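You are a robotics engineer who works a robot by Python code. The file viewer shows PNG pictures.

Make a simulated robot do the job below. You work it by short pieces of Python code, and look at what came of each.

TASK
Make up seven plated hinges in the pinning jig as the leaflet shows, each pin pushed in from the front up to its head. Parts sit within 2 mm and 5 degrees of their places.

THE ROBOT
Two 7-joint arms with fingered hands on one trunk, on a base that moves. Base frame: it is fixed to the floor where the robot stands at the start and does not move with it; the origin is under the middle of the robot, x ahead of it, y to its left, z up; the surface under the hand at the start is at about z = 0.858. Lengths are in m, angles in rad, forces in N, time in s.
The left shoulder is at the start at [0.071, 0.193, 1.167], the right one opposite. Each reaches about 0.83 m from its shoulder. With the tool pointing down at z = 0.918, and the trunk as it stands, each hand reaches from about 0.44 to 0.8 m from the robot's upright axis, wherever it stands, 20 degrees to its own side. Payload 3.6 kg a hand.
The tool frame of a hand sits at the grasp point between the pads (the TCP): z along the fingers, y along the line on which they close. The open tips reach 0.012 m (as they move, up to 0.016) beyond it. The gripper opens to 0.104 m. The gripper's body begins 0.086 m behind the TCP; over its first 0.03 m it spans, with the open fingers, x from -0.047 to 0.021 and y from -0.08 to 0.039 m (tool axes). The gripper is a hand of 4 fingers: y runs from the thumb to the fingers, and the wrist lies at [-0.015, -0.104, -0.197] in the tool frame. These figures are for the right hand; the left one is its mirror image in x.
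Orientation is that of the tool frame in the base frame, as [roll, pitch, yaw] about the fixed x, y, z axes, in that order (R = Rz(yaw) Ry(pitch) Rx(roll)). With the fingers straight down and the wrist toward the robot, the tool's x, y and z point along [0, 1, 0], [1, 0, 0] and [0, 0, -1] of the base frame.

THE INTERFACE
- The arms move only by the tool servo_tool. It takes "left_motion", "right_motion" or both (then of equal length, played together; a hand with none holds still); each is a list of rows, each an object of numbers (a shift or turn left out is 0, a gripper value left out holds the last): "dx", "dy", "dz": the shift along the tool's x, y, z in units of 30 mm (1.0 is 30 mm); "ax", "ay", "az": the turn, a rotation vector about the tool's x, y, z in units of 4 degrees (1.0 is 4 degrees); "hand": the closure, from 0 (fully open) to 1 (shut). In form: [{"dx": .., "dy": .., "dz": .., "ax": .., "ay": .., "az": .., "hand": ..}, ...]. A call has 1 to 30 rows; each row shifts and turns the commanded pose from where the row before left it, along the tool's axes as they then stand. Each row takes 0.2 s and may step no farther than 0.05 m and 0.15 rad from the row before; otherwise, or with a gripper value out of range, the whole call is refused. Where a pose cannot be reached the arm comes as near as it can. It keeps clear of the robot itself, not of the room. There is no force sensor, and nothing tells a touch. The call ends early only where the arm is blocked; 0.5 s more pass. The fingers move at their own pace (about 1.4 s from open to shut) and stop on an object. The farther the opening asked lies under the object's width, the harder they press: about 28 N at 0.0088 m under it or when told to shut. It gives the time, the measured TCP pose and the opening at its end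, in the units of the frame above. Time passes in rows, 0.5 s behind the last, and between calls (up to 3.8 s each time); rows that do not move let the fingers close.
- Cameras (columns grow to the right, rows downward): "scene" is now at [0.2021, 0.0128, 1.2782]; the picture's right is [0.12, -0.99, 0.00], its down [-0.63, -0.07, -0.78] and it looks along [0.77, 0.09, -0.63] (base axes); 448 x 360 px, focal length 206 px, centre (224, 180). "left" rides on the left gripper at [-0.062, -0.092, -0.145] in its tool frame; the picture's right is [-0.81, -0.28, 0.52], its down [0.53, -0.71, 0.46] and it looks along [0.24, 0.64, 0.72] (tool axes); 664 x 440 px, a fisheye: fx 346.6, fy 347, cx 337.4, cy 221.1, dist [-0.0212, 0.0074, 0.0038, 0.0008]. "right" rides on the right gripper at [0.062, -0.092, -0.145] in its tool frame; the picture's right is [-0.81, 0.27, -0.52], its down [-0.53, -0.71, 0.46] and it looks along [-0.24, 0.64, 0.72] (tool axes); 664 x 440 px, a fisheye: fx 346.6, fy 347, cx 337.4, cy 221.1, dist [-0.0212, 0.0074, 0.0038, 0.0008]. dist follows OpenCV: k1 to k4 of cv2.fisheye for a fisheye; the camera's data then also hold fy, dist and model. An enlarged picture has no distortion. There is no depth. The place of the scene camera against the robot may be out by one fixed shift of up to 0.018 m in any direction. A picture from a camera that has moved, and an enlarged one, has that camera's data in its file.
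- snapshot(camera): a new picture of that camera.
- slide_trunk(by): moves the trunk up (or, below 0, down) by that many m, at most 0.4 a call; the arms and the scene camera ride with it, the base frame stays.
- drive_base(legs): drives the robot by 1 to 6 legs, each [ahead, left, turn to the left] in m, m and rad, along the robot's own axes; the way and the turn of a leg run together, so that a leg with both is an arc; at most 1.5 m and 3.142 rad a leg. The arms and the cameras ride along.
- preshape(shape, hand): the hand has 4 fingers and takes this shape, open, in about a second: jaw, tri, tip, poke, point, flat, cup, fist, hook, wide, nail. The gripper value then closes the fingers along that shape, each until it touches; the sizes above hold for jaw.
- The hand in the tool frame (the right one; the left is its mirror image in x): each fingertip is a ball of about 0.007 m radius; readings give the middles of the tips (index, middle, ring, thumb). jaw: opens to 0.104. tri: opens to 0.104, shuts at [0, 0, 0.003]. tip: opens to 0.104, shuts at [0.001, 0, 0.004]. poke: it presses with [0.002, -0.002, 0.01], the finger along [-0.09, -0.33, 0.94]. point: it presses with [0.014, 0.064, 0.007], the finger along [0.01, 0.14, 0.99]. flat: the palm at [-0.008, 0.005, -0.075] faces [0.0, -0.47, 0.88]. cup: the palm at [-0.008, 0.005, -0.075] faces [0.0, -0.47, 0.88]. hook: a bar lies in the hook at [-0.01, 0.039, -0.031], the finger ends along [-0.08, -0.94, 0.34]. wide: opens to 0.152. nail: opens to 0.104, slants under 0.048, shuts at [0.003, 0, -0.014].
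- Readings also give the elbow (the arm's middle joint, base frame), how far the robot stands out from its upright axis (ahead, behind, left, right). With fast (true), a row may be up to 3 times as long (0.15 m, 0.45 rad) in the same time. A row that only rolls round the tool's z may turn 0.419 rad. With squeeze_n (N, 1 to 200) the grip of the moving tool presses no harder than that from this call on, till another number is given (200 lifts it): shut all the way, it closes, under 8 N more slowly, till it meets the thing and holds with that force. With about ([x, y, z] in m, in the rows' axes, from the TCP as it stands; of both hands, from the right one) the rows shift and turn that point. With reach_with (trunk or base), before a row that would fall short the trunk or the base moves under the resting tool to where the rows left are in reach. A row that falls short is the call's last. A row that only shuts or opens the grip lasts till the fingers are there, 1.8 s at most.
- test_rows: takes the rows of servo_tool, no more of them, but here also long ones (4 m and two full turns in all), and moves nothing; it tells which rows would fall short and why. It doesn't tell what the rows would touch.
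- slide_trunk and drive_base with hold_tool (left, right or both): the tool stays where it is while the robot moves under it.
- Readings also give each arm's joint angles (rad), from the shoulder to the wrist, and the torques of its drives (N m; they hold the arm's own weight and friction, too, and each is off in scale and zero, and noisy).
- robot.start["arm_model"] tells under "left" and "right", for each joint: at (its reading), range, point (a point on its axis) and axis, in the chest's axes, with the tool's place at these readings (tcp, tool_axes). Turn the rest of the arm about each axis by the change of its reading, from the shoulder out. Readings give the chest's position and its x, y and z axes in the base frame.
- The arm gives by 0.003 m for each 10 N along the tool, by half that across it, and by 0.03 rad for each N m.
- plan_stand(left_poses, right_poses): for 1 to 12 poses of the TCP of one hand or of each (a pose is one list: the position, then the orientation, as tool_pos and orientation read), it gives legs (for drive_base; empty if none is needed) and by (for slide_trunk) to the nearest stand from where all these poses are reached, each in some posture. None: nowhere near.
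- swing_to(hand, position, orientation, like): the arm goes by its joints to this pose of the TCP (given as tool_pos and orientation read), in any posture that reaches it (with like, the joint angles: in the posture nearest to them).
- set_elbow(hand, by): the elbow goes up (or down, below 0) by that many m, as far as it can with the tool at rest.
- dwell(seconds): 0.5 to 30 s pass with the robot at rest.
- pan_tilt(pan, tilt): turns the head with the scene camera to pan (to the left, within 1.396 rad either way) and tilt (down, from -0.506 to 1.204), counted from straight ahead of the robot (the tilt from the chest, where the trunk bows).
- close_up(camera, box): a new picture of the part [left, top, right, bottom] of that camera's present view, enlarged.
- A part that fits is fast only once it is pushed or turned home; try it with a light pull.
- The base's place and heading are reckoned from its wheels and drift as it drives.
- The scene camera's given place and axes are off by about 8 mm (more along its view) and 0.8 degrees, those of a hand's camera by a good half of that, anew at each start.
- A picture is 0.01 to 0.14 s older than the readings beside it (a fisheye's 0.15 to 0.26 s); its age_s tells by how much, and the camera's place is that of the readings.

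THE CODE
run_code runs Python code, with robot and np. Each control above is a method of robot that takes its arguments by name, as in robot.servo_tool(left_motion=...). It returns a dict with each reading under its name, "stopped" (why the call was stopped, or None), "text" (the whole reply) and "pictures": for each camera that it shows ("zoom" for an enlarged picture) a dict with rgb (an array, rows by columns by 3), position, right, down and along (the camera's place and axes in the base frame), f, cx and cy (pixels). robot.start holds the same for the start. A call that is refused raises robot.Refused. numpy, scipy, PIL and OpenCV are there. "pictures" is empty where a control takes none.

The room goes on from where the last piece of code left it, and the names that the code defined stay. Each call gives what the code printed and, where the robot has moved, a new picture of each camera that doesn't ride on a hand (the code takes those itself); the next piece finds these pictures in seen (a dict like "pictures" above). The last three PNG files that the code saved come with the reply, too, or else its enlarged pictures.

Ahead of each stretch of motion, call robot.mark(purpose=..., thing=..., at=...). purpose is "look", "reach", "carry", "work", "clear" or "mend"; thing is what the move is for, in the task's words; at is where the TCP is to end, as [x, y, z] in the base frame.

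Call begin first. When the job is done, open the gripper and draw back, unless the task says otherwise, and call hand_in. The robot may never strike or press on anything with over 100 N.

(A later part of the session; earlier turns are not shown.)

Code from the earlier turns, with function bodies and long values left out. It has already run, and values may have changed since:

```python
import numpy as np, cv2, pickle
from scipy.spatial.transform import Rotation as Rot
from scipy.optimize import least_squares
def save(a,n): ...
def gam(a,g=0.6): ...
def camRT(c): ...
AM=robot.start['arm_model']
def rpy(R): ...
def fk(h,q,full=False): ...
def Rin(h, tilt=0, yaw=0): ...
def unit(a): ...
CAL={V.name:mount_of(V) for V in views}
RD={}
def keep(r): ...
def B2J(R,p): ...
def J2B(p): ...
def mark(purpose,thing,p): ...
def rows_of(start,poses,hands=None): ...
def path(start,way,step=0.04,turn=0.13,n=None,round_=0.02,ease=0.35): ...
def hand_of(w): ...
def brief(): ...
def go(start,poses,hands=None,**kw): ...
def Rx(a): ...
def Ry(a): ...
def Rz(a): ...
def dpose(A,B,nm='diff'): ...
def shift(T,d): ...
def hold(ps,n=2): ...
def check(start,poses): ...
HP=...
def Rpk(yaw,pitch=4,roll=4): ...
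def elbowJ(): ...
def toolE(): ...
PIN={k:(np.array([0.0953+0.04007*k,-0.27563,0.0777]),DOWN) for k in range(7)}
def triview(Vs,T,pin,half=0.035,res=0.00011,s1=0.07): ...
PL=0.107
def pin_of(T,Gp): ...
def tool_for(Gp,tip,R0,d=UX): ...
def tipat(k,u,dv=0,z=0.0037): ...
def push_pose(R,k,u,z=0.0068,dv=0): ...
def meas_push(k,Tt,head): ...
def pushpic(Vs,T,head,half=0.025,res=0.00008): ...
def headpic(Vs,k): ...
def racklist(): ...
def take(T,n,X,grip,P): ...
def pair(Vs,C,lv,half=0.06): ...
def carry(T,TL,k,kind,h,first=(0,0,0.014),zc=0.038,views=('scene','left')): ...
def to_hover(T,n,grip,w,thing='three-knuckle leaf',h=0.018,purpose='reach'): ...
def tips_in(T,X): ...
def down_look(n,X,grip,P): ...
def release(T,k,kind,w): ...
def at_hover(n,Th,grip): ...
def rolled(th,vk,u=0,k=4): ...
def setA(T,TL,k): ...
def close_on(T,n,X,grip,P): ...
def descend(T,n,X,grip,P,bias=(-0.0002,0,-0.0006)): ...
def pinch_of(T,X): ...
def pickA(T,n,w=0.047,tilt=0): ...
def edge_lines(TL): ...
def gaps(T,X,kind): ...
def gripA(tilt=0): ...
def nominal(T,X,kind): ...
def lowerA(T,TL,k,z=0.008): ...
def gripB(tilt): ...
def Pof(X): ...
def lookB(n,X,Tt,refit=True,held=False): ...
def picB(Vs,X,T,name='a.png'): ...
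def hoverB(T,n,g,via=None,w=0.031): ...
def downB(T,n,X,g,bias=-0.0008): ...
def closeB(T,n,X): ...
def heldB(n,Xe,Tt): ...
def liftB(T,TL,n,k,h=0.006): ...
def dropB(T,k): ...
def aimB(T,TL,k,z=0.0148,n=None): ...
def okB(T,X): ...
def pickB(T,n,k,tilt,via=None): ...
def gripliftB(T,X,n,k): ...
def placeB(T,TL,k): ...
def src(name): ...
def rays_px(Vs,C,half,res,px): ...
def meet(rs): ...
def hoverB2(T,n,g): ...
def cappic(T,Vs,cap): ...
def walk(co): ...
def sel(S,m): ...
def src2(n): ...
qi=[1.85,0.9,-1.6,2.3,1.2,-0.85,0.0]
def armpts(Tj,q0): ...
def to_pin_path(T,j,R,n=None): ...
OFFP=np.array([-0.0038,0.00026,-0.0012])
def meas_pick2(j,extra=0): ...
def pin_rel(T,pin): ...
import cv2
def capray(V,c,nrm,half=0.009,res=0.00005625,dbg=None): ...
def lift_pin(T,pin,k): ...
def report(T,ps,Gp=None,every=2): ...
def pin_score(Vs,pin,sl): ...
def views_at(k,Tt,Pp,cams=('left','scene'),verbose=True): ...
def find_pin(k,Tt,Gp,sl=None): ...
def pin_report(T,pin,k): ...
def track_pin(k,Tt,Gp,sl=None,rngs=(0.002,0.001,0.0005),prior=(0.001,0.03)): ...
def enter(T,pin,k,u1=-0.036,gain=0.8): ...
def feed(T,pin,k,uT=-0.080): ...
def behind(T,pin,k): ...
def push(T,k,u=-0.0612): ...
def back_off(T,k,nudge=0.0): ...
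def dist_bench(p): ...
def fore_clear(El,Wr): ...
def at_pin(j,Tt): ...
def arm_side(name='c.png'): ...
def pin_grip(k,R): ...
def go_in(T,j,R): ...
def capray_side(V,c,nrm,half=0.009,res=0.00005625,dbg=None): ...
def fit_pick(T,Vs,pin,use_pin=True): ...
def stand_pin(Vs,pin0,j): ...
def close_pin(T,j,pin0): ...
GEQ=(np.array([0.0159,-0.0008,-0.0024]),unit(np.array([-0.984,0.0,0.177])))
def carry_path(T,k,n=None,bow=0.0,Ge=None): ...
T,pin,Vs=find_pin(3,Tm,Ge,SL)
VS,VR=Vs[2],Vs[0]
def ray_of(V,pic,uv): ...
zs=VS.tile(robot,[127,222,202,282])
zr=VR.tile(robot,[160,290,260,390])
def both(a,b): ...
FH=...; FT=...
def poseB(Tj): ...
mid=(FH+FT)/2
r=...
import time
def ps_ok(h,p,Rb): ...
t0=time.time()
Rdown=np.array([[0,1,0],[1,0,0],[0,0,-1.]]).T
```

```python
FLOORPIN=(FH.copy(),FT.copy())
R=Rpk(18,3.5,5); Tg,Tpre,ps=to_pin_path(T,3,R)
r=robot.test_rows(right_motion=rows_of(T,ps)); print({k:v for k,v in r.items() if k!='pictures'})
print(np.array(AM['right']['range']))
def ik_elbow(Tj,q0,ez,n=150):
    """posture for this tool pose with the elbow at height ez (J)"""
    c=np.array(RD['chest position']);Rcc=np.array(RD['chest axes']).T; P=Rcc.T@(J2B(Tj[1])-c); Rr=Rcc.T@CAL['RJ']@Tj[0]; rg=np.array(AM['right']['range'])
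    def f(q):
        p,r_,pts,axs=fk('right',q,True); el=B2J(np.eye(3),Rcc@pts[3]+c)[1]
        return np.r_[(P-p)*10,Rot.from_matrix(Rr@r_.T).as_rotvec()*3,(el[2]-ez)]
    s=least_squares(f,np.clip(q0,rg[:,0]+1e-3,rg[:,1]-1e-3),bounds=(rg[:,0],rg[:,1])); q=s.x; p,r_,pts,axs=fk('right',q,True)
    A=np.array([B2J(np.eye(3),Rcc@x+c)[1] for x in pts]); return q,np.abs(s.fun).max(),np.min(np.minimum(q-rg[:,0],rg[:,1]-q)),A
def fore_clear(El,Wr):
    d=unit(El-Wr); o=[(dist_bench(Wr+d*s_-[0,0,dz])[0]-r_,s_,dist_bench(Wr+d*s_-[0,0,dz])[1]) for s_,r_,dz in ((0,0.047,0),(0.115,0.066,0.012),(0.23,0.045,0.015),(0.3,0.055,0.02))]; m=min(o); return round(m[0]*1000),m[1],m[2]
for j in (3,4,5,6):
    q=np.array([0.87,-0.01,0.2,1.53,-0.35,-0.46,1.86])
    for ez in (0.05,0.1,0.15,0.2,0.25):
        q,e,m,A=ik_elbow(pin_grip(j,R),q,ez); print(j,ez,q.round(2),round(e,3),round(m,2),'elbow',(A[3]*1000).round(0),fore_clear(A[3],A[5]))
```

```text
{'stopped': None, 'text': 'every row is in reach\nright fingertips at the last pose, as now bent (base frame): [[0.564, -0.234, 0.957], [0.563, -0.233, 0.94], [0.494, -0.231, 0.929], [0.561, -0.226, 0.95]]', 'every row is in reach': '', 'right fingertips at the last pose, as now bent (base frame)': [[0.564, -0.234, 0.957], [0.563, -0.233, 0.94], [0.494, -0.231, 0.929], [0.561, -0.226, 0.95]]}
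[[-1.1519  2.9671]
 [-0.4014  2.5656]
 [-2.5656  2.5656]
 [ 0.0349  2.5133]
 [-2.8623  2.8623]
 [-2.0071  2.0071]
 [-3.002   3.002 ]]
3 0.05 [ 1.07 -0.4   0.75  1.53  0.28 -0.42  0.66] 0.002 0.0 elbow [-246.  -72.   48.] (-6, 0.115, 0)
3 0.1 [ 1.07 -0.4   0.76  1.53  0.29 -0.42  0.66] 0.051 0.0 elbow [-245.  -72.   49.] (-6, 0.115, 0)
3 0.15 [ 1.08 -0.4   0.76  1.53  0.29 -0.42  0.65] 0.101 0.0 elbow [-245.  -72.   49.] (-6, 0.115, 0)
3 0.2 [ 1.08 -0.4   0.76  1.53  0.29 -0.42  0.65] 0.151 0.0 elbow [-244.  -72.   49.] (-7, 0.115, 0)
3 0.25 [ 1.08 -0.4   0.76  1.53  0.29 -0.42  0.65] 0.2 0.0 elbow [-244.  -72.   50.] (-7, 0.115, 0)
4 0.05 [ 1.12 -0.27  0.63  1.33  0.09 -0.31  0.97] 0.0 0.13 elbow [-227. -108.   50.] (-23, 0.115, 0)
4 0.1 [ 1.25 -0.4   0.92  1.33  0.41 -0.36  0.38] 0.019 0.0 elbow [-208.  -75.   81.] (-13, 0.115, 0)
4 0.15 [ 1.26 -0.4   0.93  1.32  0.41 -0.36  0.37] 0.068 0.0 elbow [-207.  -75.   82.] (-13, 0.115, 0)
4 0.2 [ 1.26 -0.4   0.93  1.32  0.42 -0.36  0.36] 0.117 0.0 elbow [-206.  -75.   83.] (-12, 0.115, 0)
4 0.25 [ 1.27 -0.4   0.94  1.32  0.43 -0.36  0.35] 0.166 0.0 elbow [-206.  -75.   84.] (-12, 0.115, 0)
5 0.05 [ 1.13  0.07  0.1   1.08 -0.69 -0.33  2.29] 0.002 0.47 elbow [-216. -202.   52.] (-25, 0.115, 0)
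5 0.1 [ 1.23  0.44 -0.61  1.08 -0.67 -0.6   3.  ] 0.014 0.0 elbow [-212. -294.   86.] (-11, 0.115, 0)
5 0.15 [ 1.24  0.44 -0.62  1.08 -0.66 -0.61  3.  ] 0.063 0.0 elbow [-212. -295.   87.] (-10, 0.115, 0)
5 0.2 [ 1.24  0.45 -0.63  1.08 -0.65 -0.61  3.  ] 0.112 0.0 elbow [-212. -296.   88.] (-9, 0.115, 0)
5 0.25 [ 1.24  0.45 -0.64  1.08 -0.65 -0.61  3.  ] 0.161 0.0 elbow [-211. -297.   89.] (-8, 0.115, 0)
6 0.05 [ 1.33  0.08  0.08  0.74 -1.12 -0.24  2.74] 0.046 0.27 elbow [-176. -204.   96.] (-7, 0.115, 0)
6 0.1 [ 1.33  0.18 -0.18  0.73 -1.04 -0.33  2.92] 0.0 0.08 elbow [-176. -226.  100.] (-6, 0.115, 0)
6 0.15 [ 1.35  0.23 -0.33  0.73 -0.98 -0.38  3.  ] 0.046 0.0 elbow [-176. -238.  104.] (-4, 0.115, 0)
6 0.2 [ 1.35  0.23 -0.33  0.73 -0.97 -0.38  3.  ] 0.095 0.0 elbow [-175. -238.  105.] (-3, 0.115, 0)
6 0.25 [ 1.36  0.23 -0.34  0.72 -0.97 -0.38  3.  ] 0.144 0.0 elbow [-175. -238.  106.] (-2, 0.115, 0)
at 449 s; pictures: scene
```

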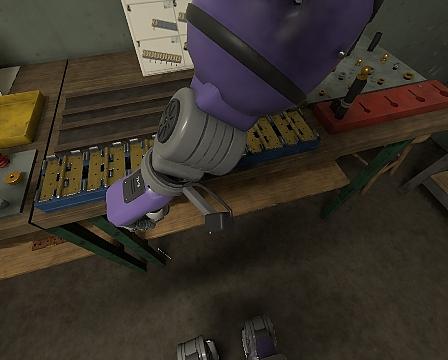

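```python
def housing_low(q):
    c=np.array(RD['chest position']);Rcc=np.array(RD['chest axes']).T; p,r_,pts,axs=fk('right',q,True); ax=CAL['RJ'].T@Rcc@axs[5]; W_=B2J(np.eye(3),Rcc@pts[5]+c)[1]
    return ax.round(2),round((W_[2]-0.040*np.sqrt(1-ax[2]**2)-0.034*abs(ax[2]))*1000)
print('seen posture',housing_low(np.array([0.672,0.089,0.138,1.796,-0.312,-0.571,1.957])))
R=Rpk(18,3.5,6)
for j in (3,4,5,6):
    q=np.array([1.5,0.8,-1.3,1.4,2.2,0.7,0.0])
    for ez in (0.15,0.2,0.25,0.3):
        q,e,m,A=ik_elbow(pin_grip(j,R),q,ez); print(j,ez,q.round(2),round(e,3),round(m,2),'elbow',(A[3]*1000).round(0),fore_clear(A[3],A[5]),housing_low(q))
```

```text
seen posture (array([-0.27, -0.9 ,  0.34]), 24)
3 0.15 [ 1.4   0.84 -1.29  1.54  2.7   1.    0.26] 0.0 0.17 elbow [-241. -391.  150.] (14, 0, 0) (array([-0.17, -0.17, -0.97]), 27)
3 0.2 [ 1.7   0.86 -1.74  1.54  2.79  1.09  0.49] 0.0 0.07 elbow [-215. -393.  200.] (14, 0, 0) (array([-0.24, -0.37, -0.9 ]), 21)
3 0.25 [ 1.9   0.81 -2.05  1.54  2.86  1.13  0.65] 0.016 0.0 elbow [-197. -385.  234.] (14, 0, 0) (array([-0.27, -0.51, -0.82]), 18)
3 0.3 [ 1.91  0.81 -2.07  1.54  2.86  1.13  0.67] 0.064 0.0 elbow [-196. -384.  236.] (14, 0, 0) (array([-0.27, -0.52, -0.81]), 18)
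4 0.15 [ 1.46  0.74 -1.3   1.33  2.7   0.9   0.27] 0.0 0.16 elbow [-215. -367.  150.] (12, 0, 1) (array([-0.17, -0.17, -0.97]), 27)
4 0.2 [ 1.74  0.75 -1.76  1.33  2.82  0.99  0.52] 0.0 0.05 elbow [-192. -368.  200.] (12, 0, 1) (array([-0.24, -0.4 , -0.88]), 21)
4 0.25 [ 1.84  0.73 -1.94  1.33  2.86  1.01  0.62] 0.032 0.0 elbow [-183. -364.  218.] (11, 0, 1) (array([-0.26, -0.48, -0.84]), 19)
4 0.3 [ 1.85  0.73 -1.95  1.33  2.86  1.01  0.63] 0.08 0.0 elbow [-182. -364.  220.] (11, 0, 1) (array([-0.26, -0.49, -0.83]), 18)
5 0.15 [ 1.52  0.62 -1.29  1.08  2.68  0.78  0.28] 0.0 0.18 elbow [-190. -334.  150.] (11, 0, 1) (array([-0.18, -0.19, -0.97]), 26)
5 0.2 [ 1.77  0.62 -1.8   1.08  2.84  0.86  0.57] 0.0 0.02 elbow [-168. -335.  200.] (11, 0, 1) (array([-0.25, -0.44, -0.86]), 20)
5 0.25 [ 1.81  0.61 -1.87  1.08  2.86  0.87  0.61] 0.044 0.0 elbow [-165. -334.  206.] (10, 0, 1) (array([-0.26, -0.47, -0.84]), 19)
5 0.3 [ 1.81  0.61 -1.89  1.08  2.86  0.87  0.62] 0.093 0.0 elbow [-165. -334.  207.] (10, 0, 1) (array([-0.26, -0.48, -0.84]), 18)
6 0.15 [ 1.55  0.44 -1.19  0.74  2.57  0.6   0.31] 0.0 0.3 elbow [-163. -284.  150.] (15, 0.115, 0) (array([-0.19, -0.21, -0.96]), 25)
6 0.2 [ 1.79  0.44 -1.87  0.74  2.86  0.69  0.66] 0.004 0.0 elbow [-145. -286.  196.] (31, 0, 1) (array([-0.27, -0.51, -0.81]), 18)
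6 0.25 [ 1.79  0.45 -1.87  0.74  2.86  0.69  0.66] 0.054 0.0 elbow [-145. -286.  196.] (31, 0, 1) (array([-0.27, -0.51, -0.81]), 18)
6 0.3 [ 1.79  0.45 -1.88  0.74  2.86  0.69  0.66] 0.104 0.0 elbow [-145. -286.  196.] (30, 0, 1) (array([-0.27, -0.52, -0.81]), 18)
at 449 s; pictures: none, as the robot has not moved
```

```python
def fkJ(q):
    c=np.array(RD['chest position']);Rcc=np.array(RD['chest axes']).T; p,r_,pts,axs=fk('right',q,True)
    return B2J(Rcc@r_,Rcc@p+c),np.array([B2J(np.eye(3),Rcc@x+c)[1] for x in pts])
def room(Y,A,Gp=None):
    Wp=HP[:,:3]@Y[0].T+Y[1]; o=[(dist_bench(p)[0]-r_,i) for i,(p,r_) in enumerate(zip(Wp,HP[:,3]))]
    pins=[np.r_[PIN[j][0][:2],0] for j in PIN]
    dp=min([np.linalg.norm(p-(b+[0,0,np.clip(p[2],0,0.078)]))-r_ for p,r_ in zip(Wp,HP[:,3]) for b in pins] or [9])
    s_='hand %d(%d) pins %d fore %s'%(min(o)[0]*1000,min(o)[1],dp*1000,fore_clear(A[3],A[5]))
    if Gp is not None: z=pin_of(Y,Gp); s_+=' tip %s'%((z[0]+PL*z[1])*1000).round(0)
    return s_
def sim_swing(q0,q1,n=10,Gp=None):
    for f_ in np.linspace(0,1,n+1):
        q=np.array(q0)*(1-f_)+np.array(q1)*f_; Y,A=fkJ(q); print(round(f_,1),(Y[1]*1000).round(0),'wrist',(A[5]*1000).round(0),'elbow',(A[3]*1000).round(0),room(Y,A,Gp))
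Tg=pin_grip(3,R); Tov=(R,Tg[1]-R[:,2]*0.05+[0,0,0.03])
qov,e,m,A=ik_elbow(Tov,np.array([1.4,0.84,-1.29,1.54,2.7,1.0,0.26]),0.165); print(qov.round(2),e,m)
sim_swing(RD['right_joint angles'],qov)
```

```text
[ 1.32  1.01 -1.2   1.8   2.75  1.08  0.19] 6.716849298982197e-14 0.11573970414619517
0.0 [-151.   88.   13.] wrist [-172.  -16.  211.] elbow [-148. -206.  429.] hand 61(3) pins 439 fore (186, 0, 0)
0.1 [-187.  123.   28.] wrist [-163.   -8.  208.] elbow [-136. -231.  393.] hand 89(3) pins 436 fore (179, 0, 0)
0.2 [-206.  157.   64.] wrist [-150.   -7.  206.] elbow [-130. -255.  356.] hand 115(3) pins 427 fore (172, 0, 0)
0.3 [-199.  183.  114.] wrist [-134.  -13.  203.] elbow [-131. -279.  319.] hand 137(3) pins 410 fore (162, 0, 0)
0.4 [-161.  191.  169.] wrist [-115.  -26.  197.] elbow [-138. -302.  284.] hand 152(0) pins 386 fore (150, 0, 0)
0.5 [-97. 175. 215.] wrist [-96. -48. 187.] elbow [-152. -326.  252.] hand 138(0) pins 356 fore (135, 0.3, 3)
0.6 [-16. 128. 241.] wrist [-78. -77. 174.] elbow [-170. -348.  223.] hand 122(0) pins 322 fore (116, 0.115, 0)
0.7 [ 65.  51. 239.] wrist [ -64. -113.  157.] elbow [-194. -370.  199.] hand 104(0) pins 287 fore (98, 0.115, 0)
0.8 [131. -52. 209.] wrist [ -55. -156.  138.] elbow [-221. -390.  181.] hand 85(0) pins 181 fore (83, 0, 0)
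0.9 [ 167. -170.  157.] wrist [ -52. -203.  119.] elbow [-250. -409.  170.] hand 66(0) pins 77 fore (64, 0, 0)
1.0 [ 165. -293.   94.] wrist [ -56. -253.  102.] elbow [-280. -427.  165.] hand 46(5) pins 42 fore (47, 0, 0)
at 449 s; pictures: none, as the robot has not moved
```

```python
RD0=dict(RD); hd=RD['robot x, y, heading']; Rh=Rz(np.degrees(hd[2]))
def fake(du,dv,dz,bow,fw):
    RD['chest position']=list(np.array([hd[0],hd[1],0])+Rh@[fw+du,dv,1.176+dz]); RD['chest axes']=(Rh@Ry(bow)).T.tolist()
try:
    for du,bow,fw in ((0.09,5,0.0),(0.09,18,0.03),(0.06,18,0.03)):
        fake(du,0,0.135,bow,fw); print('du',du,'bow',bow)
        q=np.array([0.87,-0.01,0.2,1.53,-0.35,-0.46,1.86])
        for j in (3,4,5,6):
            q,e,m,A=armpts(pin_grip(j,R),q); print(' pick',j,q.round(2),round(e,3),round(m,2),'elbow',(A[3]*1000).round(0),fore_clear(A[3],A[5]),housing_low(q)[1])
        for k in (3,4,5,6,7):
            q,e,m,A=armpts(tool_for(GEQ,tipat(k,-0.064,0,0.012),Rin('right')),qi); print(' ins',k,q.round(2),round(e,3),round(m,2),'elbow',(A[3]*1000).round(0))
finally:
    RD.update(RD0)
Tl=shift(pin_grip(3,R),[0,0,0.052]); ql,e,m,A=ik_elbow(Tl,qov,0.17)
Tn=tool_for(GEQ,tipat(3,0.04,0,0.05),Rin('right')); qn,e,m,A=ik_elbow(Tn,np.array(qi),0.2); print(ql.round(2),qn.round(2)); sim_swing(ql,qn,Gp=GEQ)
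```

```text
du 0.09 bow 5
 pick 3 [ 0.35 -0.12  0.39  1.25 -0.16  0.01  1.57] 0.0 0.28 elbow [-278. -151.  133.] (14, 0, 0) 28
 pick 4 [ 0.49 -0.09  0.42  1.03  0.03  0.08  1.34] 0.0 0.31 elbow [-235. -159.  151.] (12, 0, 1) 22
 pick 5 [ 0.67 -0.02  0.37  0.73  0.24  0.2   1.17] 0.0 0.38 elbow [-190. -180.  180.] (11, 0, 1) 19
 pick 6 [ 1.01  0.14 -0.68  0.09  1.21  0.53  1.22] 0.021 0.05 elbow [-121. -203.  258.] (38, 0, 1) 33
 ins 3 [ 0.83  0.52 -1.55  2.14  0.57 -0.97  0.01] 0.0 0.38 elbow [-190. -307.  218.]
 ins 4 [ 0.79  0.82 -1.51  2.26  0.67 -0.84 -0.15] 0.0 0.25 elbow [-231. -386.  251.]
 ins 5 [ 0.76  1.12 -1.47  2.29  0.89 -0.65 -0.43] 0.0 0.22 elbow [-280. -445.  303.]
 ins 6 [ 0.73  1.37 -1.44  2.23  1.33 -0.5  -0.94] 0.0 0.29 elbow [-327. -477.  358.]
 ins 7 [ 0.72  1.54 -1.44  2.08  1.95 -0.5  -1.61] 0.0 0.44 elbow [-358. -488.  399.]
du 0.09 bow 18
 pick 3 [ 0.47 -0.12  0.36  1.39 -0.17 -0.04  1.63] 0.0 0.28 elbow [-280. -149.  119.] (14, 0, 0) 29
 pick 4 [ 0.61 -0.12  0.4   1.21 -0.03  0.01  1.43] 0.0 0.29 elbow [-238. -152.  132.] (10, 0.115, 0) 24
 pick 5 [ 0.76 -0.08  0.41  0.99  0.13  0.09  1.25] 0.0 0.32 elbow [-196. -162.  153.] (11, 0, 1) 20
 pick 6 [0.94 0.   0.34 0.65 0.32 0.23 1.12] 0.0 0.4 elbow [-149. -187.  186.] (30, 0.115, 0) 18
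 ins 3 [ 0.98  0.52 -1.54  2.22  0.48 -1.05  0.04] 0.0 0.3 elbow [-177. -307.  199.]
 ins 4 [ 0.94  0.84 -1.49  2.34  0.57 -0.9  -0.11] 0.0 0.17 elbow [-219. -390.  237.]
 ins 5 [ 0.9   1.16 -1.45  2.38  0.77 -0.67 -0.35] 0.0 0.14 elbow [-268. -451.  299.]
 ins 6 [ 0.88  1.43 -1.43  2.31  1.22 -0.46 -0.86] 0.0 0.2 elbow [-313. -482.  364.]
 ins 7 [ 0.92  1.61 -1.48  2.15  1.95 -0.44 -1.65] 0.0 0.36 elbow [-343. -490.  411.]
du 0.06 bow 18
 pick 3 [ 0.57 -0.12  0.39  1.26 -0.18 -0.01  1.59] 0.0 0.28 elbow [-279. -150.  129.] (14, 0, 0) 29
 pick 4 [ 0.72 -0.1   0.42  1.05  0.    0.06  1.37] 0.0 0.3 elbow [-236. -157.  147.] (12, 0, 1) 22
 pick 5 [ 0.89 -0.03  0.4   0.75  0.2   0.18  1.18] 0.0 0.37 elbow [-191. -177.  176.] (11, 0, 1) 19
 pick 6 [ 1.24  0.14 -0.63  0.08  1.16  0.52  1.21] 0.016 0.05 elbow [-120. -202.  256.] (36, 0, 1) 30
 ins 3 [ 1.04  0.52 -1.52  2.15  0.58 -0.99 -0.01] 0.0 0.37 elbow [-193. -307.  211.]
 ins 4 [ 1.01  0.82 -1.48  2.27  0.68 -0.86 -0.16] 0.0 0.24 elbow [-234. -386.  245.]
 ins 5 [ 0.97  1.12 -1.44  2.3   0.9  -0.67 -0.44] 0.0 0.21 elbow [-283. -446.  298.]
 ins 6 [ 0.96  1.38 -1.42  2.24  1.34 -0.51 -0.94] 0.0 0.28 elbow [-329. -478.  355.]
 ins 7 [ 0.94  1.55 -1.42  2.09  1.94 -0.51 -1.6 ] 0.0 0.43 elbow [-360. -488.  397.]
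[ 1.47  0.9  -1.25  1.65  2.82  1.04  0.13] [ 1.75  0.47 -1.32  1.93  1.29 -1.1  -0.22]
0.0 [ 213. -277.  113.] wrist [  -8. -238.  121.] elbow [-242. -403.  170.] hand 64(5) pins 25 fore (60, 0.115, 3) tip [ 220. -264.   24.]
0.1 [ 215. -185.  149.] wrist [  -7. -212.  133.] elbow [-231. -394.  170.] hand 79(0) pins 45 fore (67, 0.115, 0) tip [ 229. -178.   59.]
0.2 [195. -96. 176.] wrist [  -8. -187.  145.] elbow [-220. -384.  171.] hand 91(0) pins 114 fore (73, 0.115, 0) tip [217. -96.  87.]
0.3 [157. -17. 190.] wrist [ -10. -163.  157.] elbow [-209. -374.  172.] hand 104(0) pins 194 fore (80, 0.115, 0) tip [190. -23. 106.]
0.4 [108.  48. 191.] wrist [ -14. -139.  170.] elbow [-199. -363.  174.] hand 117(0) pins 237 fore (89, 0.115, 0) tip [152.  37. 112.]
0.5 [ 56.  95. 177.] wrist [ -20. -116.  183.] elbow [-189. -352.  177.] hand 130(0) pins 258 fore (97, 0.115, 0) tip [112.  81. 107.]
0.6 [  9. 123. 153.] wrist [-27. -94. 197.] elbow [-180. -341.  180.] hand 124(6) pins 280 fore (107, 0.115, 0) tip [ 76. 108.  94.]
0.7 [-28. 133. 122.] wrist [-36. -73. 210.] elbow [-171. -329.  184.] hand 102(7) pins 304 fore (116, 0.115, 0) tip [ 49. 120.  77.]
0.8 [-51. 128.  91.] wrist [-46. -53. 223.] elbow [-162. -317.  189.] hand 70(7) pins 328 fore (121, 0.3, 3) tip [ 34. 118.  60.]
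0.9 [-58. 112.  66.] wrist [-58. -34. 236.] elbow [-154. -305.  194.] hand 44(7) pins 352 fore (119, 0.3, 3) tip [ 32. 106.  50.]
1.0 [-51.  88.  50.] wrist [-71. -17. 248.] elbow [-147. -293.  200.] hand 29(7) pins 376 fore (119, 0.3, 3) tip [40. 87. 50.]
at 449 s; pictures: none, as the robot has not moved
```

```python
def swing(Tt,q):
    pB=poseB(Tt); t0=RD['time_s']; r=keep(robot.swing_to(hand='right',position=pB[:3],orientation=pB[3:],like=[float(x) for x in q])); print('swing took',round(RD['time_s']-t0,1)); brief(); print('elbow',elbowJ()); return r
T1=shift(T,[0.10,-0.04,0.10])
q1,e,m,A=armpts(T1,RD['right_joint angles']); q1,e,m,A=ik_elbow(T1,np.array(RD['right_joint angles']),0.43); sim_swing(q1,qov,5)
mark('reach','next pin, for hinge 3',Tg[1])
ps=path(T,[shift(T,[0.005,0,0.05]),T1],n=6,round_=0.03,ease=0.6); assert check(T,ps)
go(T,ps,[hand_of(0.026)]+[None]*5,squeeze_n=200); brief()
sim_swing(RD['right_joint angles'],qov,5)
```

```text
0.0 [-54.  50. 111.] wrist [-74. -55. 308.] elbow [-176. -298.  430.] hand 89(7) pins 380 fore (254, 0, 0)
0.2 [-41. 120. 153.] wrist [-59. -67. 275.] elbow [-160. -326.  360.] hand 132(7) pins 352 fore (218, 0.3, 3)
0.4 [ 23. 115. 203.] wrist [-45. -96. 238.] elbow [-167. -353.  292.] hand 171(6) pins 309 fore (168, 0.3, 3)
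0.6 [110.  31. 213.] wrist [ -36. -138.  195.] elbow [-192. -380.  234.] hand 141(0) pins 260 fore (126, 0.115, 3)
0.8 [ 171. -116.  169.] wrist [ -39. -192.  147.] elbow [-232. -404.  190.] hand 94(0) pins 109 fore (89, 0.115, 0)
1.0 [ 165. -293.   94.] wrist [ -56. -253.  102.] elbow [-280. -427.  165.] hand 46(5) pins 42 fore (47, 0, 0)
t 450.3 tcpJ [-51.5  48.3 113.8] rpy [180.   10.3 180. ] w 0.024 q [2.934, 0.202, -2.562, 2.004, 0.291, 0.246, 1.508]
 tips [[0.0085, 0.02, 0.0036], [-0.0088, 0.0199, 0.0033], [-0.0255, -0.0069, -0.0551], [0.0001, -0.0214, 0.0034]]
0.0 [-51.  47. 112.] wrist [-72. -57. 309.] elbow [-208. -223.  505.] hand 91(7) pins 376 fore (255, 0, 0)
0.2 [-116.  145.  152.] wrist [-67. -42. 266.] elbow [-160. -267.  424.] hand 143(7) pins 367 fore (211, 0, 0)
0.4 [-82. 167. 249.] wrist [-56. -55. 232.] elbow [-147. -311.  336.] hand 179(0) pins 337 fore (177, 0, 0)
0.6 [ 39.  83. 297.] wrist [-42. -98. 193.] elbow [-168. -353.  254.] hand 140(0) pins 288 fore (134, 0.115, 0)
0.8 [153. -90. 234.] wrist [ -39. -168.  147.] elbow [-216. -392.  194.] hand 94(0) pins 161 fore (88, 0.115, 0)
1.0 [ 165. -293.   94.] wrist [ -56. -253.  102.] elbow [-280. -427.  165.] hand 46(5) pins 42 fore (47, 0, 0)
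at 450 s; pictures: scene
```

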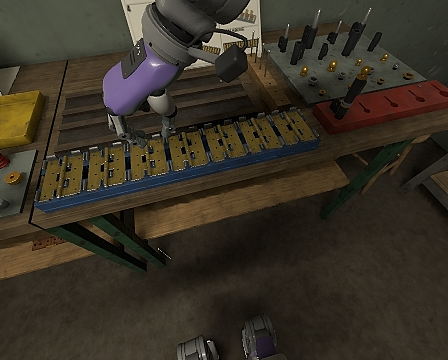

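```python
try:
    r=swing(Tov,qov); print(r['text'][:300])
    arm_side()
except robot.Refused as ex: print('refused',ex)
```

```text
swing took 3.5
t 453.8 tcpJ [ 164.7 -292.5   93.8] rpy [-121.6  -83.3  -40.4] w 0.0241 q [1.274, 1.004, -1.134, 1.799, 2.738, 1.058, 0.155]
 tips [[0.0085, 0.02, 0.0036], [-0.0088, 0.0199, 0.0033], [-0.0255, -0.0069, -0.0551], [0.0001, -0.0214, 0.0034]]
elbow [-0.2858 -0.4247  0.1599]
time_s: 453.8
left_tool_pos: [0.3865, 0.4702, 1.0233]
left_orientation: [2.477, 0.0, 0.28]
left_grip_width: 0.1038
left_shape: jaw
left_fingertips: [[-0.0059, 0.0582, 0.0031], [0.0113, 0.0585, 0.0034], [0.0284, 0.0603, -0.0005], [0.0004, -0.0584, 0.0019]]
left_joint angles: [2.157, 1.92, -1.803, 1.8
forearm room (46, 0, 0)
at 454 s; pictures: scene, c.png
```

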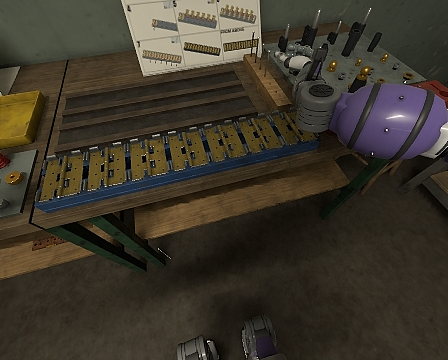

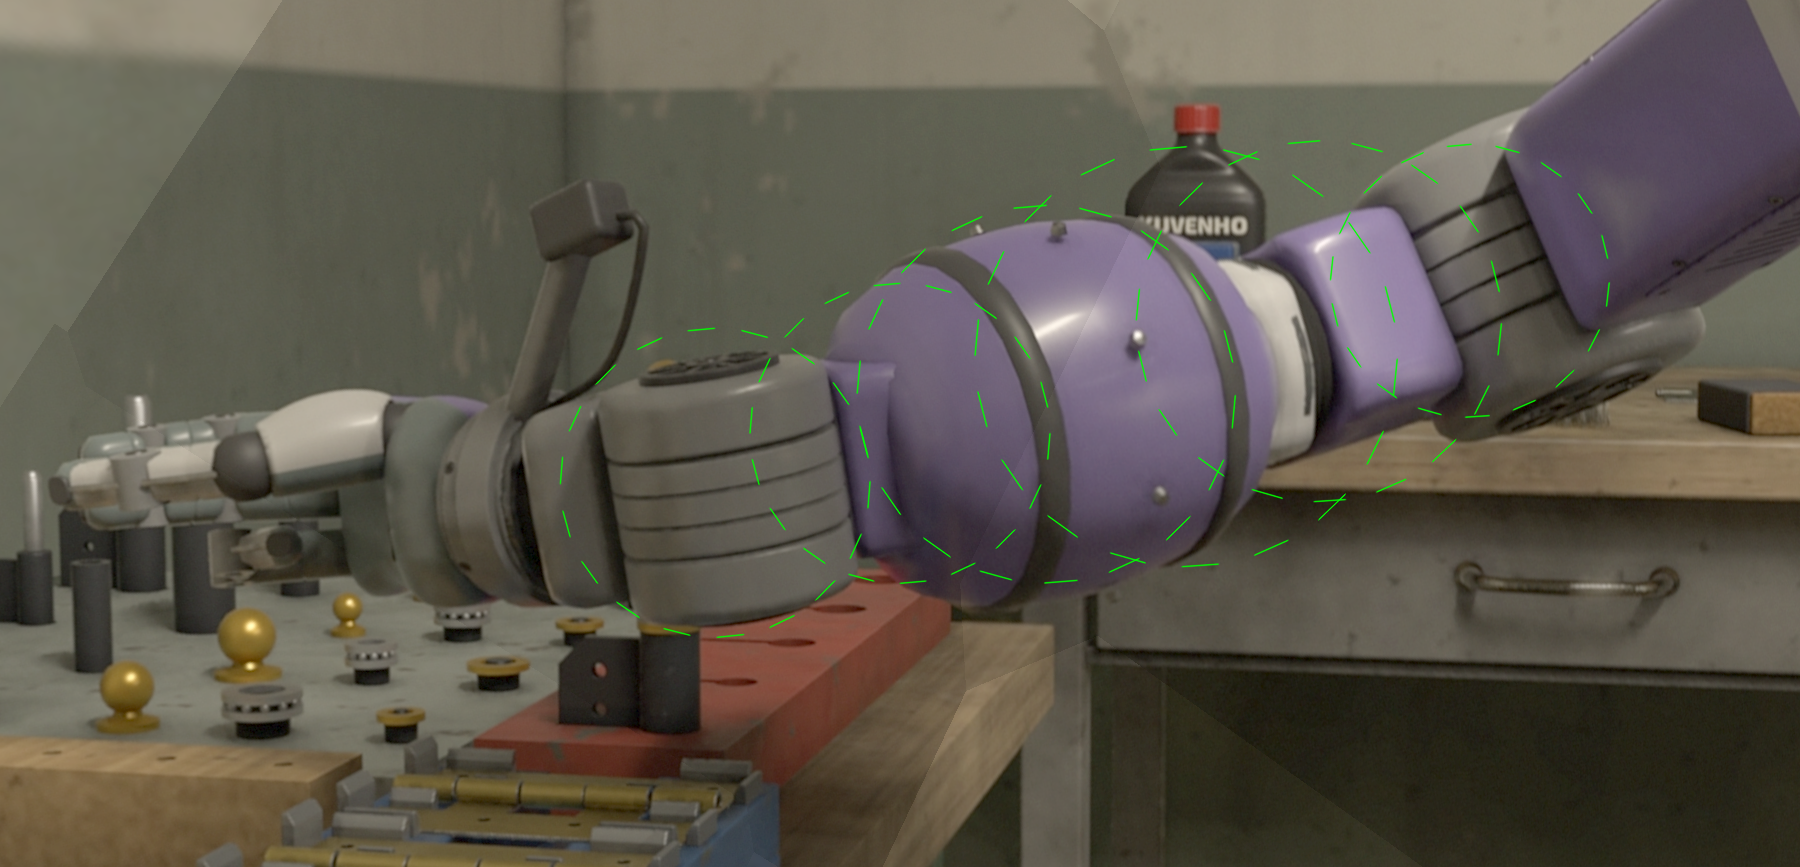

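```python
ZP=0.0047
def pin_grip(k,R): return R,np.r_[PIN[k][0][:2],0.0608]-R@[0,-0.0008,ZP]
def to_pre(j,R):
    global OFFP
    T=shift(toolE(),[-0.002,0,-0.001]); Tg=pin_grip(j,R); Tpre=(R,Tg[1]-R[:,2]*0.02)
    ps=hold(path(T,[shift(Tpre,-R[:,2]*0.008+[0,0,0.003]),Tpre],n=4,round_=0.008,ease=0.7),3); assert check(T,ps)
    go(T,ps); brief()
    T,Vs=meas_pick2(j); T,dbg=fit_pick((T[0],Tpre[1]),Vs,PIN[j]); T,dbg=fit_pick(T,Vs,PIN[j]); dpose(T,Tpre,'err'); dpose(T,toolE(),'vs reading'); pin_rel(T,PIN[j]); OFFP=T[1]-toolE()[1]
    save(np.hstack(dbg),'b.png'); save(triview(Vs,T,PIN[j],0.035,0.00011),'a.png'); arm_side(); return T,Vs
T,Vs=to_pre(3,R)
```

```text
t 455.2 tcpJ [ 190.6 -283.5   63.9] rpy [-118.1  -83.   -44.4] w 0.0241 q [1.271, 0.883, -1.138, 1.628, 2.669, 1.007, 0.197]
 tips [[0.0085, 0.02, 0.0036], [-0.0088, 0.0199, 0.0033], [-0.0255, -0.0069, -0.0551], [0.0001, -0.0214, 0.0034]]
caps [True, True, True] [  8.2 -30.9 -16.7] pin pts 9 shift [-1.28  0.5   0.48] res 0.4
caps [True, True, True] [  8.2 -30.9 -16.7] pin pts 9 shift [ 0.03  0.01 -0.01] res 0.5
err [-1.26  0.52  0.48] [ 0.21 -0.18 -0.33]
vs reading [-1.42 -0.32 -1.08] [0. 0. 0.]
pin in tool at x=0 [ 0.   -0.06 25.74] [-0.993  0.107  0.057] head x 16.3
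forearm room (16, 0, 0)
at 455 s; pictures: scene, b.png, a.png, c.png
```

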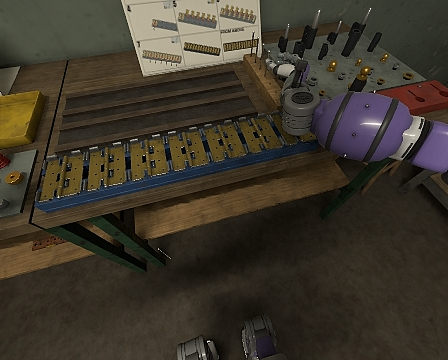

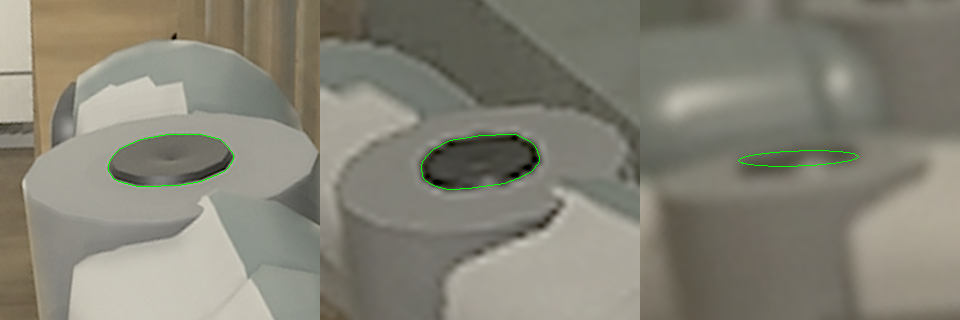

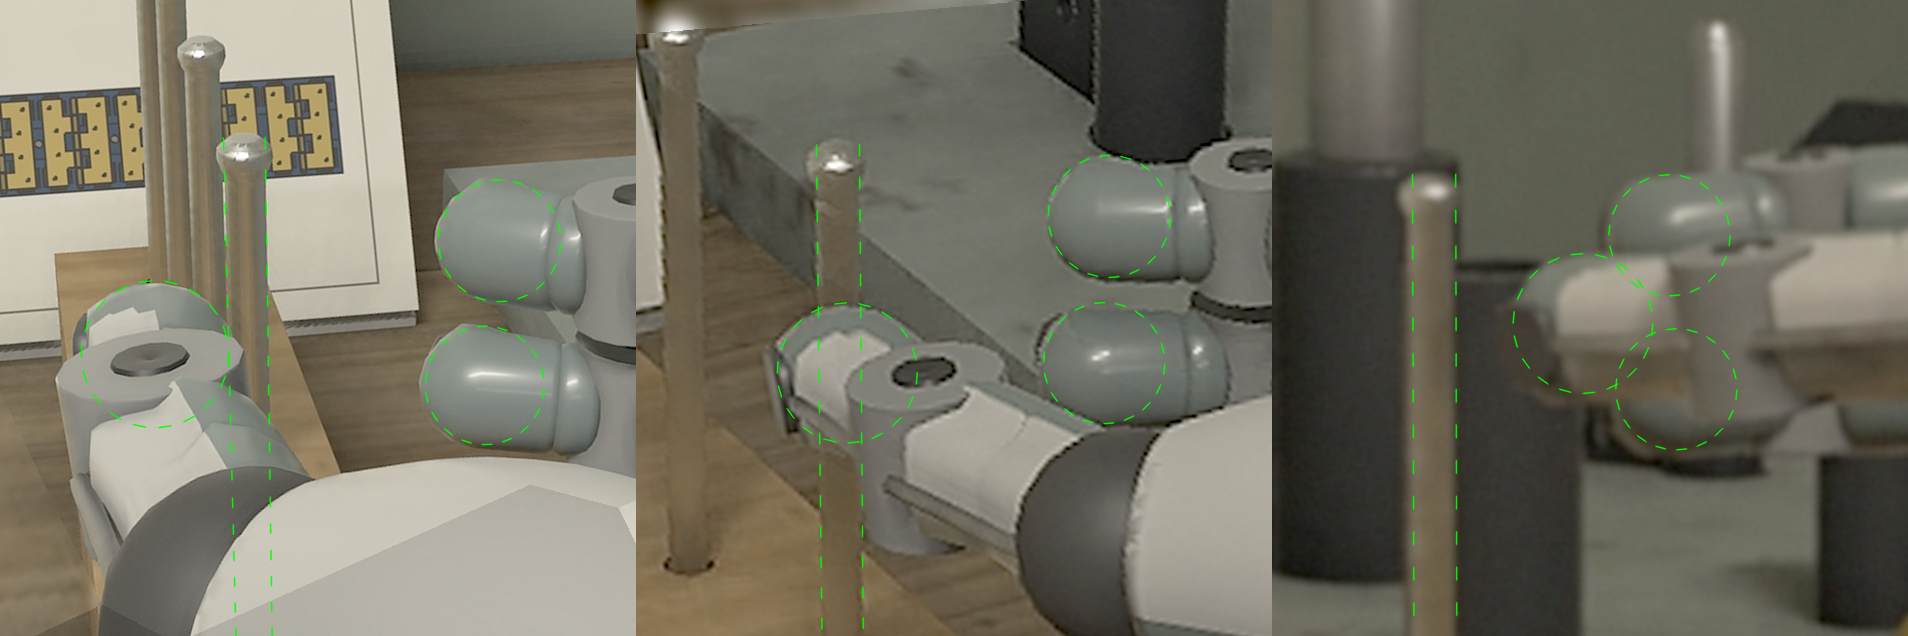

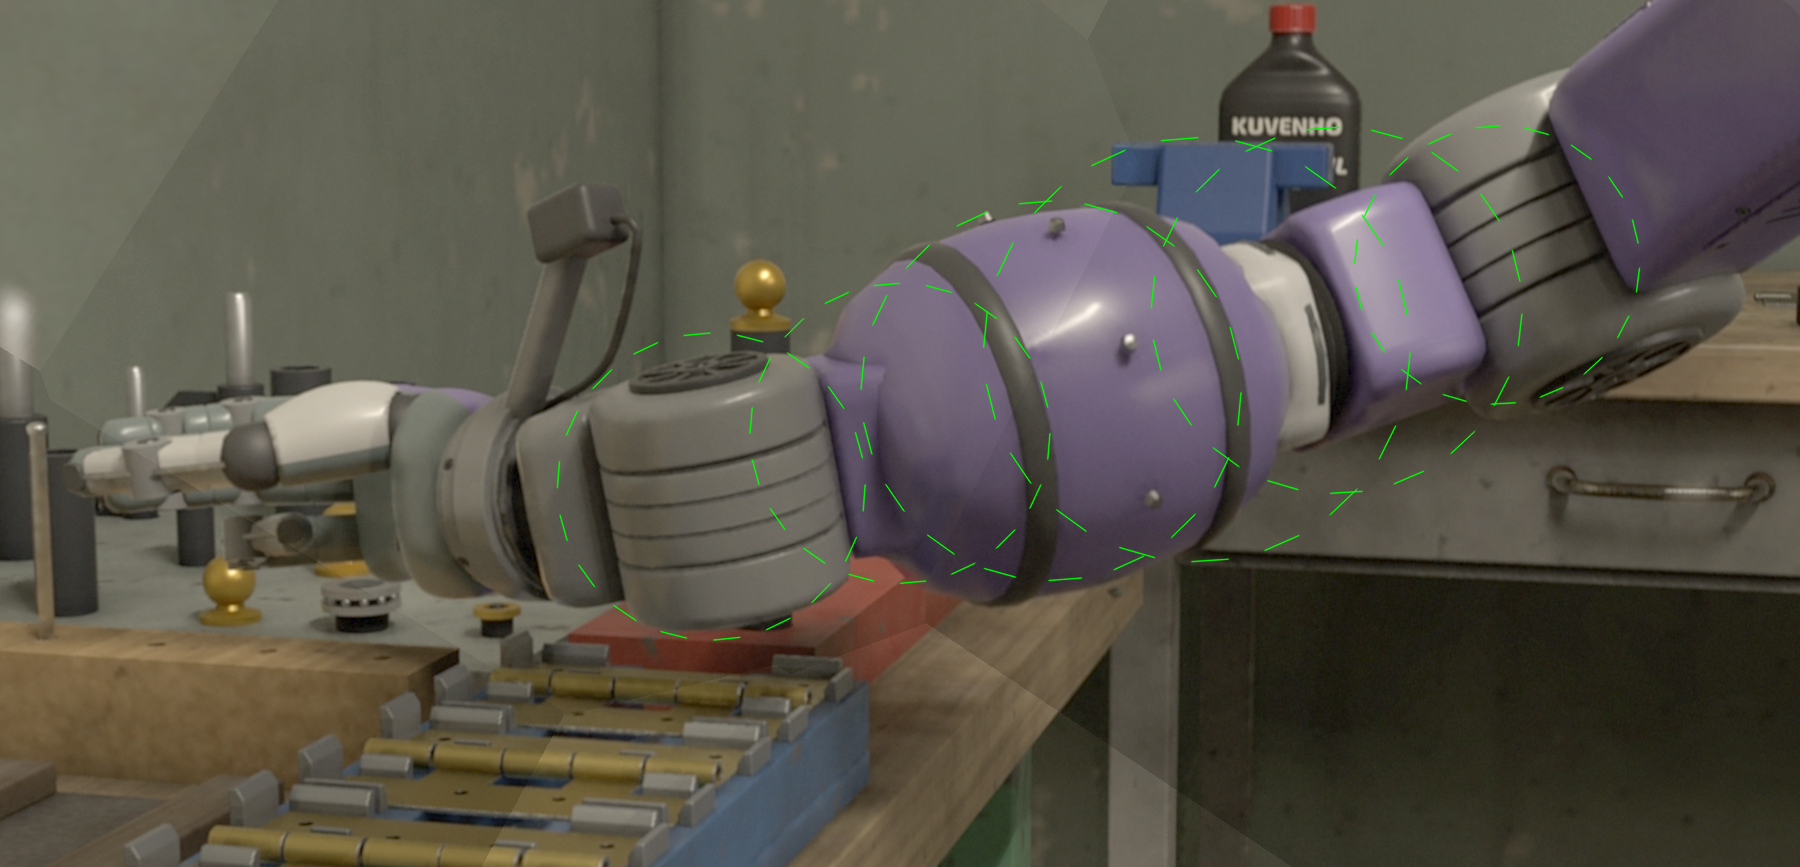

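```python
def go_in(T,j,R):
    Tg=pin_grip(j,R)
    go(T,hold(path(T,[(Tg[0],Tg[1]-Tg[0][:,2]*0.012),Tg],n=3,round_=0.006,ease=0.8),3)); brief()
    T,Vs=meas_pick2(j); T,dbg=fit_pick((T[0],Tg[1]),Vs,PIN[j]); pin=stand_pin(Vs,PIN[j],j); T,dbg=fit_pick(T,Vs,pin); pin=stand_pin(Vs,pin,j)
    dpose(T,Tg,'err'); pin_rel(T,pin); print('elbow',elbowJ())
    save(np.hstack(dbg),'b.png'); save(triview(Vs,T,pin,0.025,0.00008),'a.png'); return T,pin,Vs
T,pin,Vs=go_in(T,3,R)
```

```text
t 456.5 tcpJ [ 212.8 -278.8   62.1] rpy [-122.7  -82.6  -39.3] w 0.0241 q [1.304, 0.827, -1.136, 1.538, 2.681, 0.96, 0.169]
 tips [[0.0085, 0.02, 0.0036], [-0.0088, 0.0199, 0.0033], [-0.0255, -0.0069, -0.0551], [0.0001, -0.0214, 0.0034]]
caps [True, True, True] [  8.2 -30.9 -16.8] pin pts 9 shift [-0.03 -0.09 -0.58] res 1.0
pts [3, 9, 14] top [ 216.16 -275.41   77.7 ]
caps [True, True, True] [  8.2 -30.9 -16.8] pin pts 9 shift [-0.07  0.15  0.04] res 0.6
pts [3, 9, 14] top [ 216.11 -275.26   77.7 ]
err [-0.11  0.05 -0.55] [0.04 0.51 0.17]
pin in tool at x=0 [ 0.   -0.83  5.34] [-0.992  0.11   0.062] head x 17.4
elbow [-0.2487 -0.3846  0.1336]
at 457 s; pictures: scene, b.png, a.png
```

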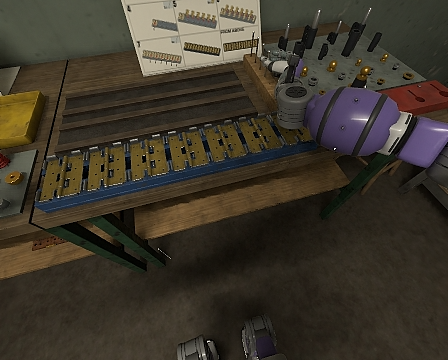

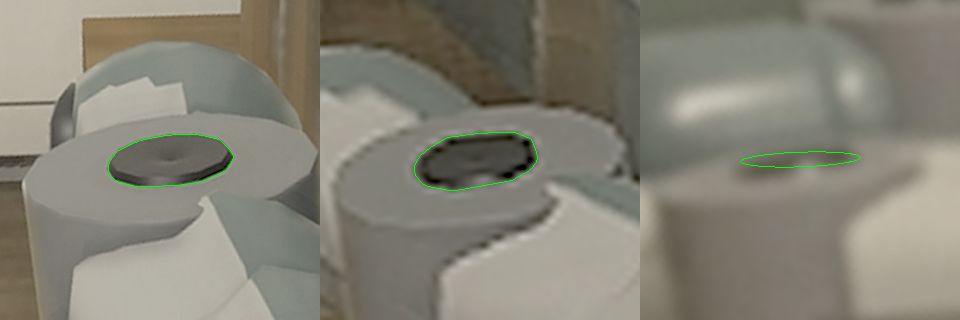

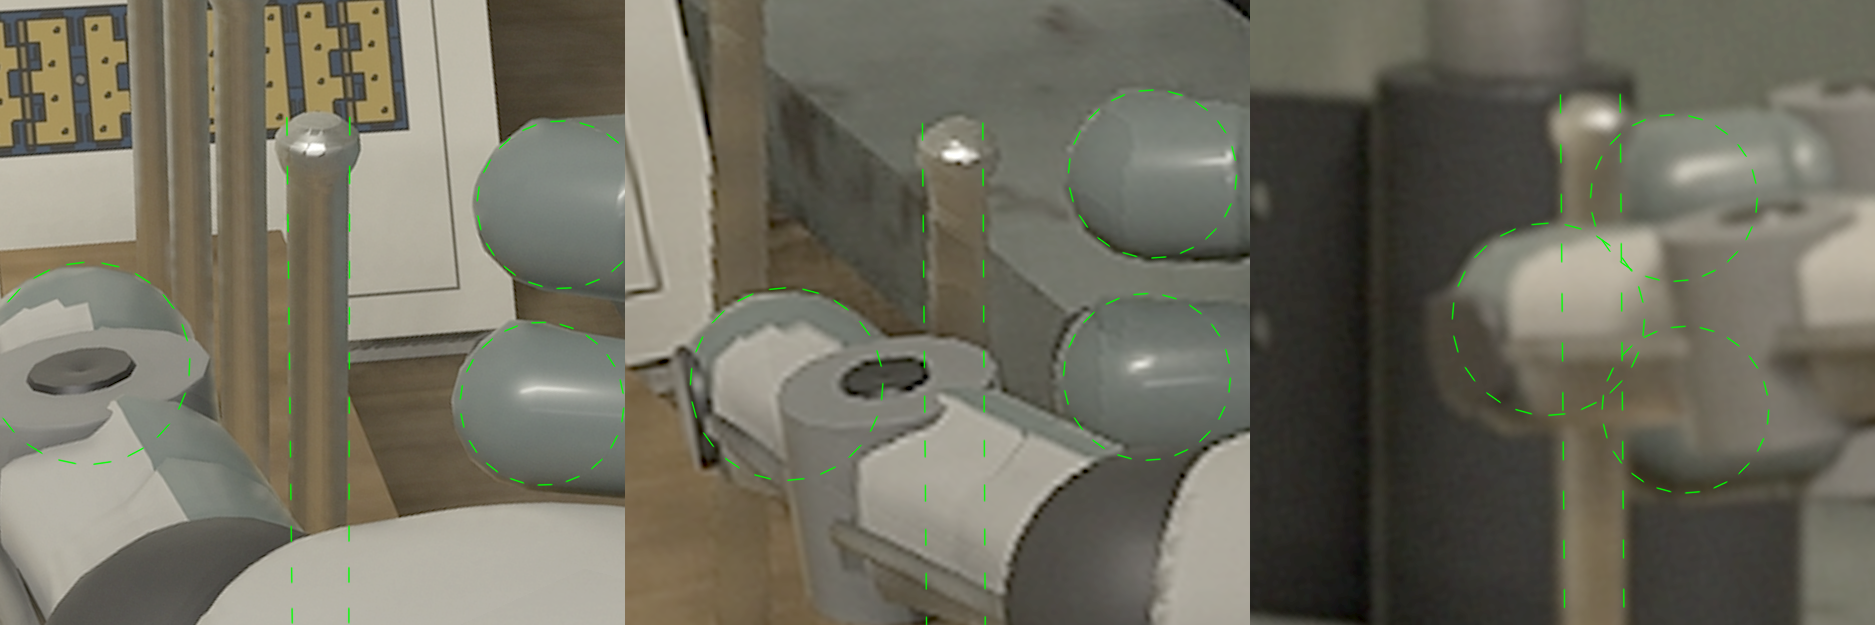

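```python
def close_pin(T,j,pin0):
    go(T,[T]*3,[1.0,None,None],squeeze_n=8); brief()
    T0=T; T,Vs=meas_pick2(j); T,dbg=fit_pick((T[0],T0[1]),Vs,PIN[j],use_pin=False); dpose(T,T0,'moved')
    pin=stand_pin(Vs,stand_pin(Vs,pin0,j),j); pin_rel(T,pin); pin_rel((T[0],T0[1]),pin)
    save(np.hstack(dbg),'b.png'); save(triview(Vs,T,pin,0.025,0.00008),'a.png')
    return T,pin,Vs
T0=T; T,pin,Vs=close_pin(T,3,pin)
```

```text
t 458.5 tcpJ [ 208.4 -279.9   63. ] rpy [-123.4  -82.7  -38.7] w 0.0 q [1.302, 0.831, -1.136, 1.545, 2.681, 0.963, 0.169]
 tips [[0.0092, 0.0051, 0.0032], [-0.009, 0.0059, 0.0024], [-0.0249, -0.0066, -0.0613], [-0.0002, -0.0036, 0.0019]]
caps [True, True, True] [  8.2 -13.3 -15.7] pin pts 0 shift [-3.64  0.19  1.61] res 0.6
moved [-3.64  0.19  1.61] [-0.1   0.01 -0.05]
pts [2, 9, 14] top [ 219.66 -274.32   77.7 ]
pts [3, 9, 14] top [ 219.95 -274.42   77.7 ]
pin in tool at x=0 [ 0.    0.8  11.97] [-0.994  0.104  0.019] head x 16.5
pin in tool at x=0 [ 0.   -0.52  8.49] [-0.994  0.104  0.019] head x 17.7
at 459 s; pictures: scene, b.png, a.png
```

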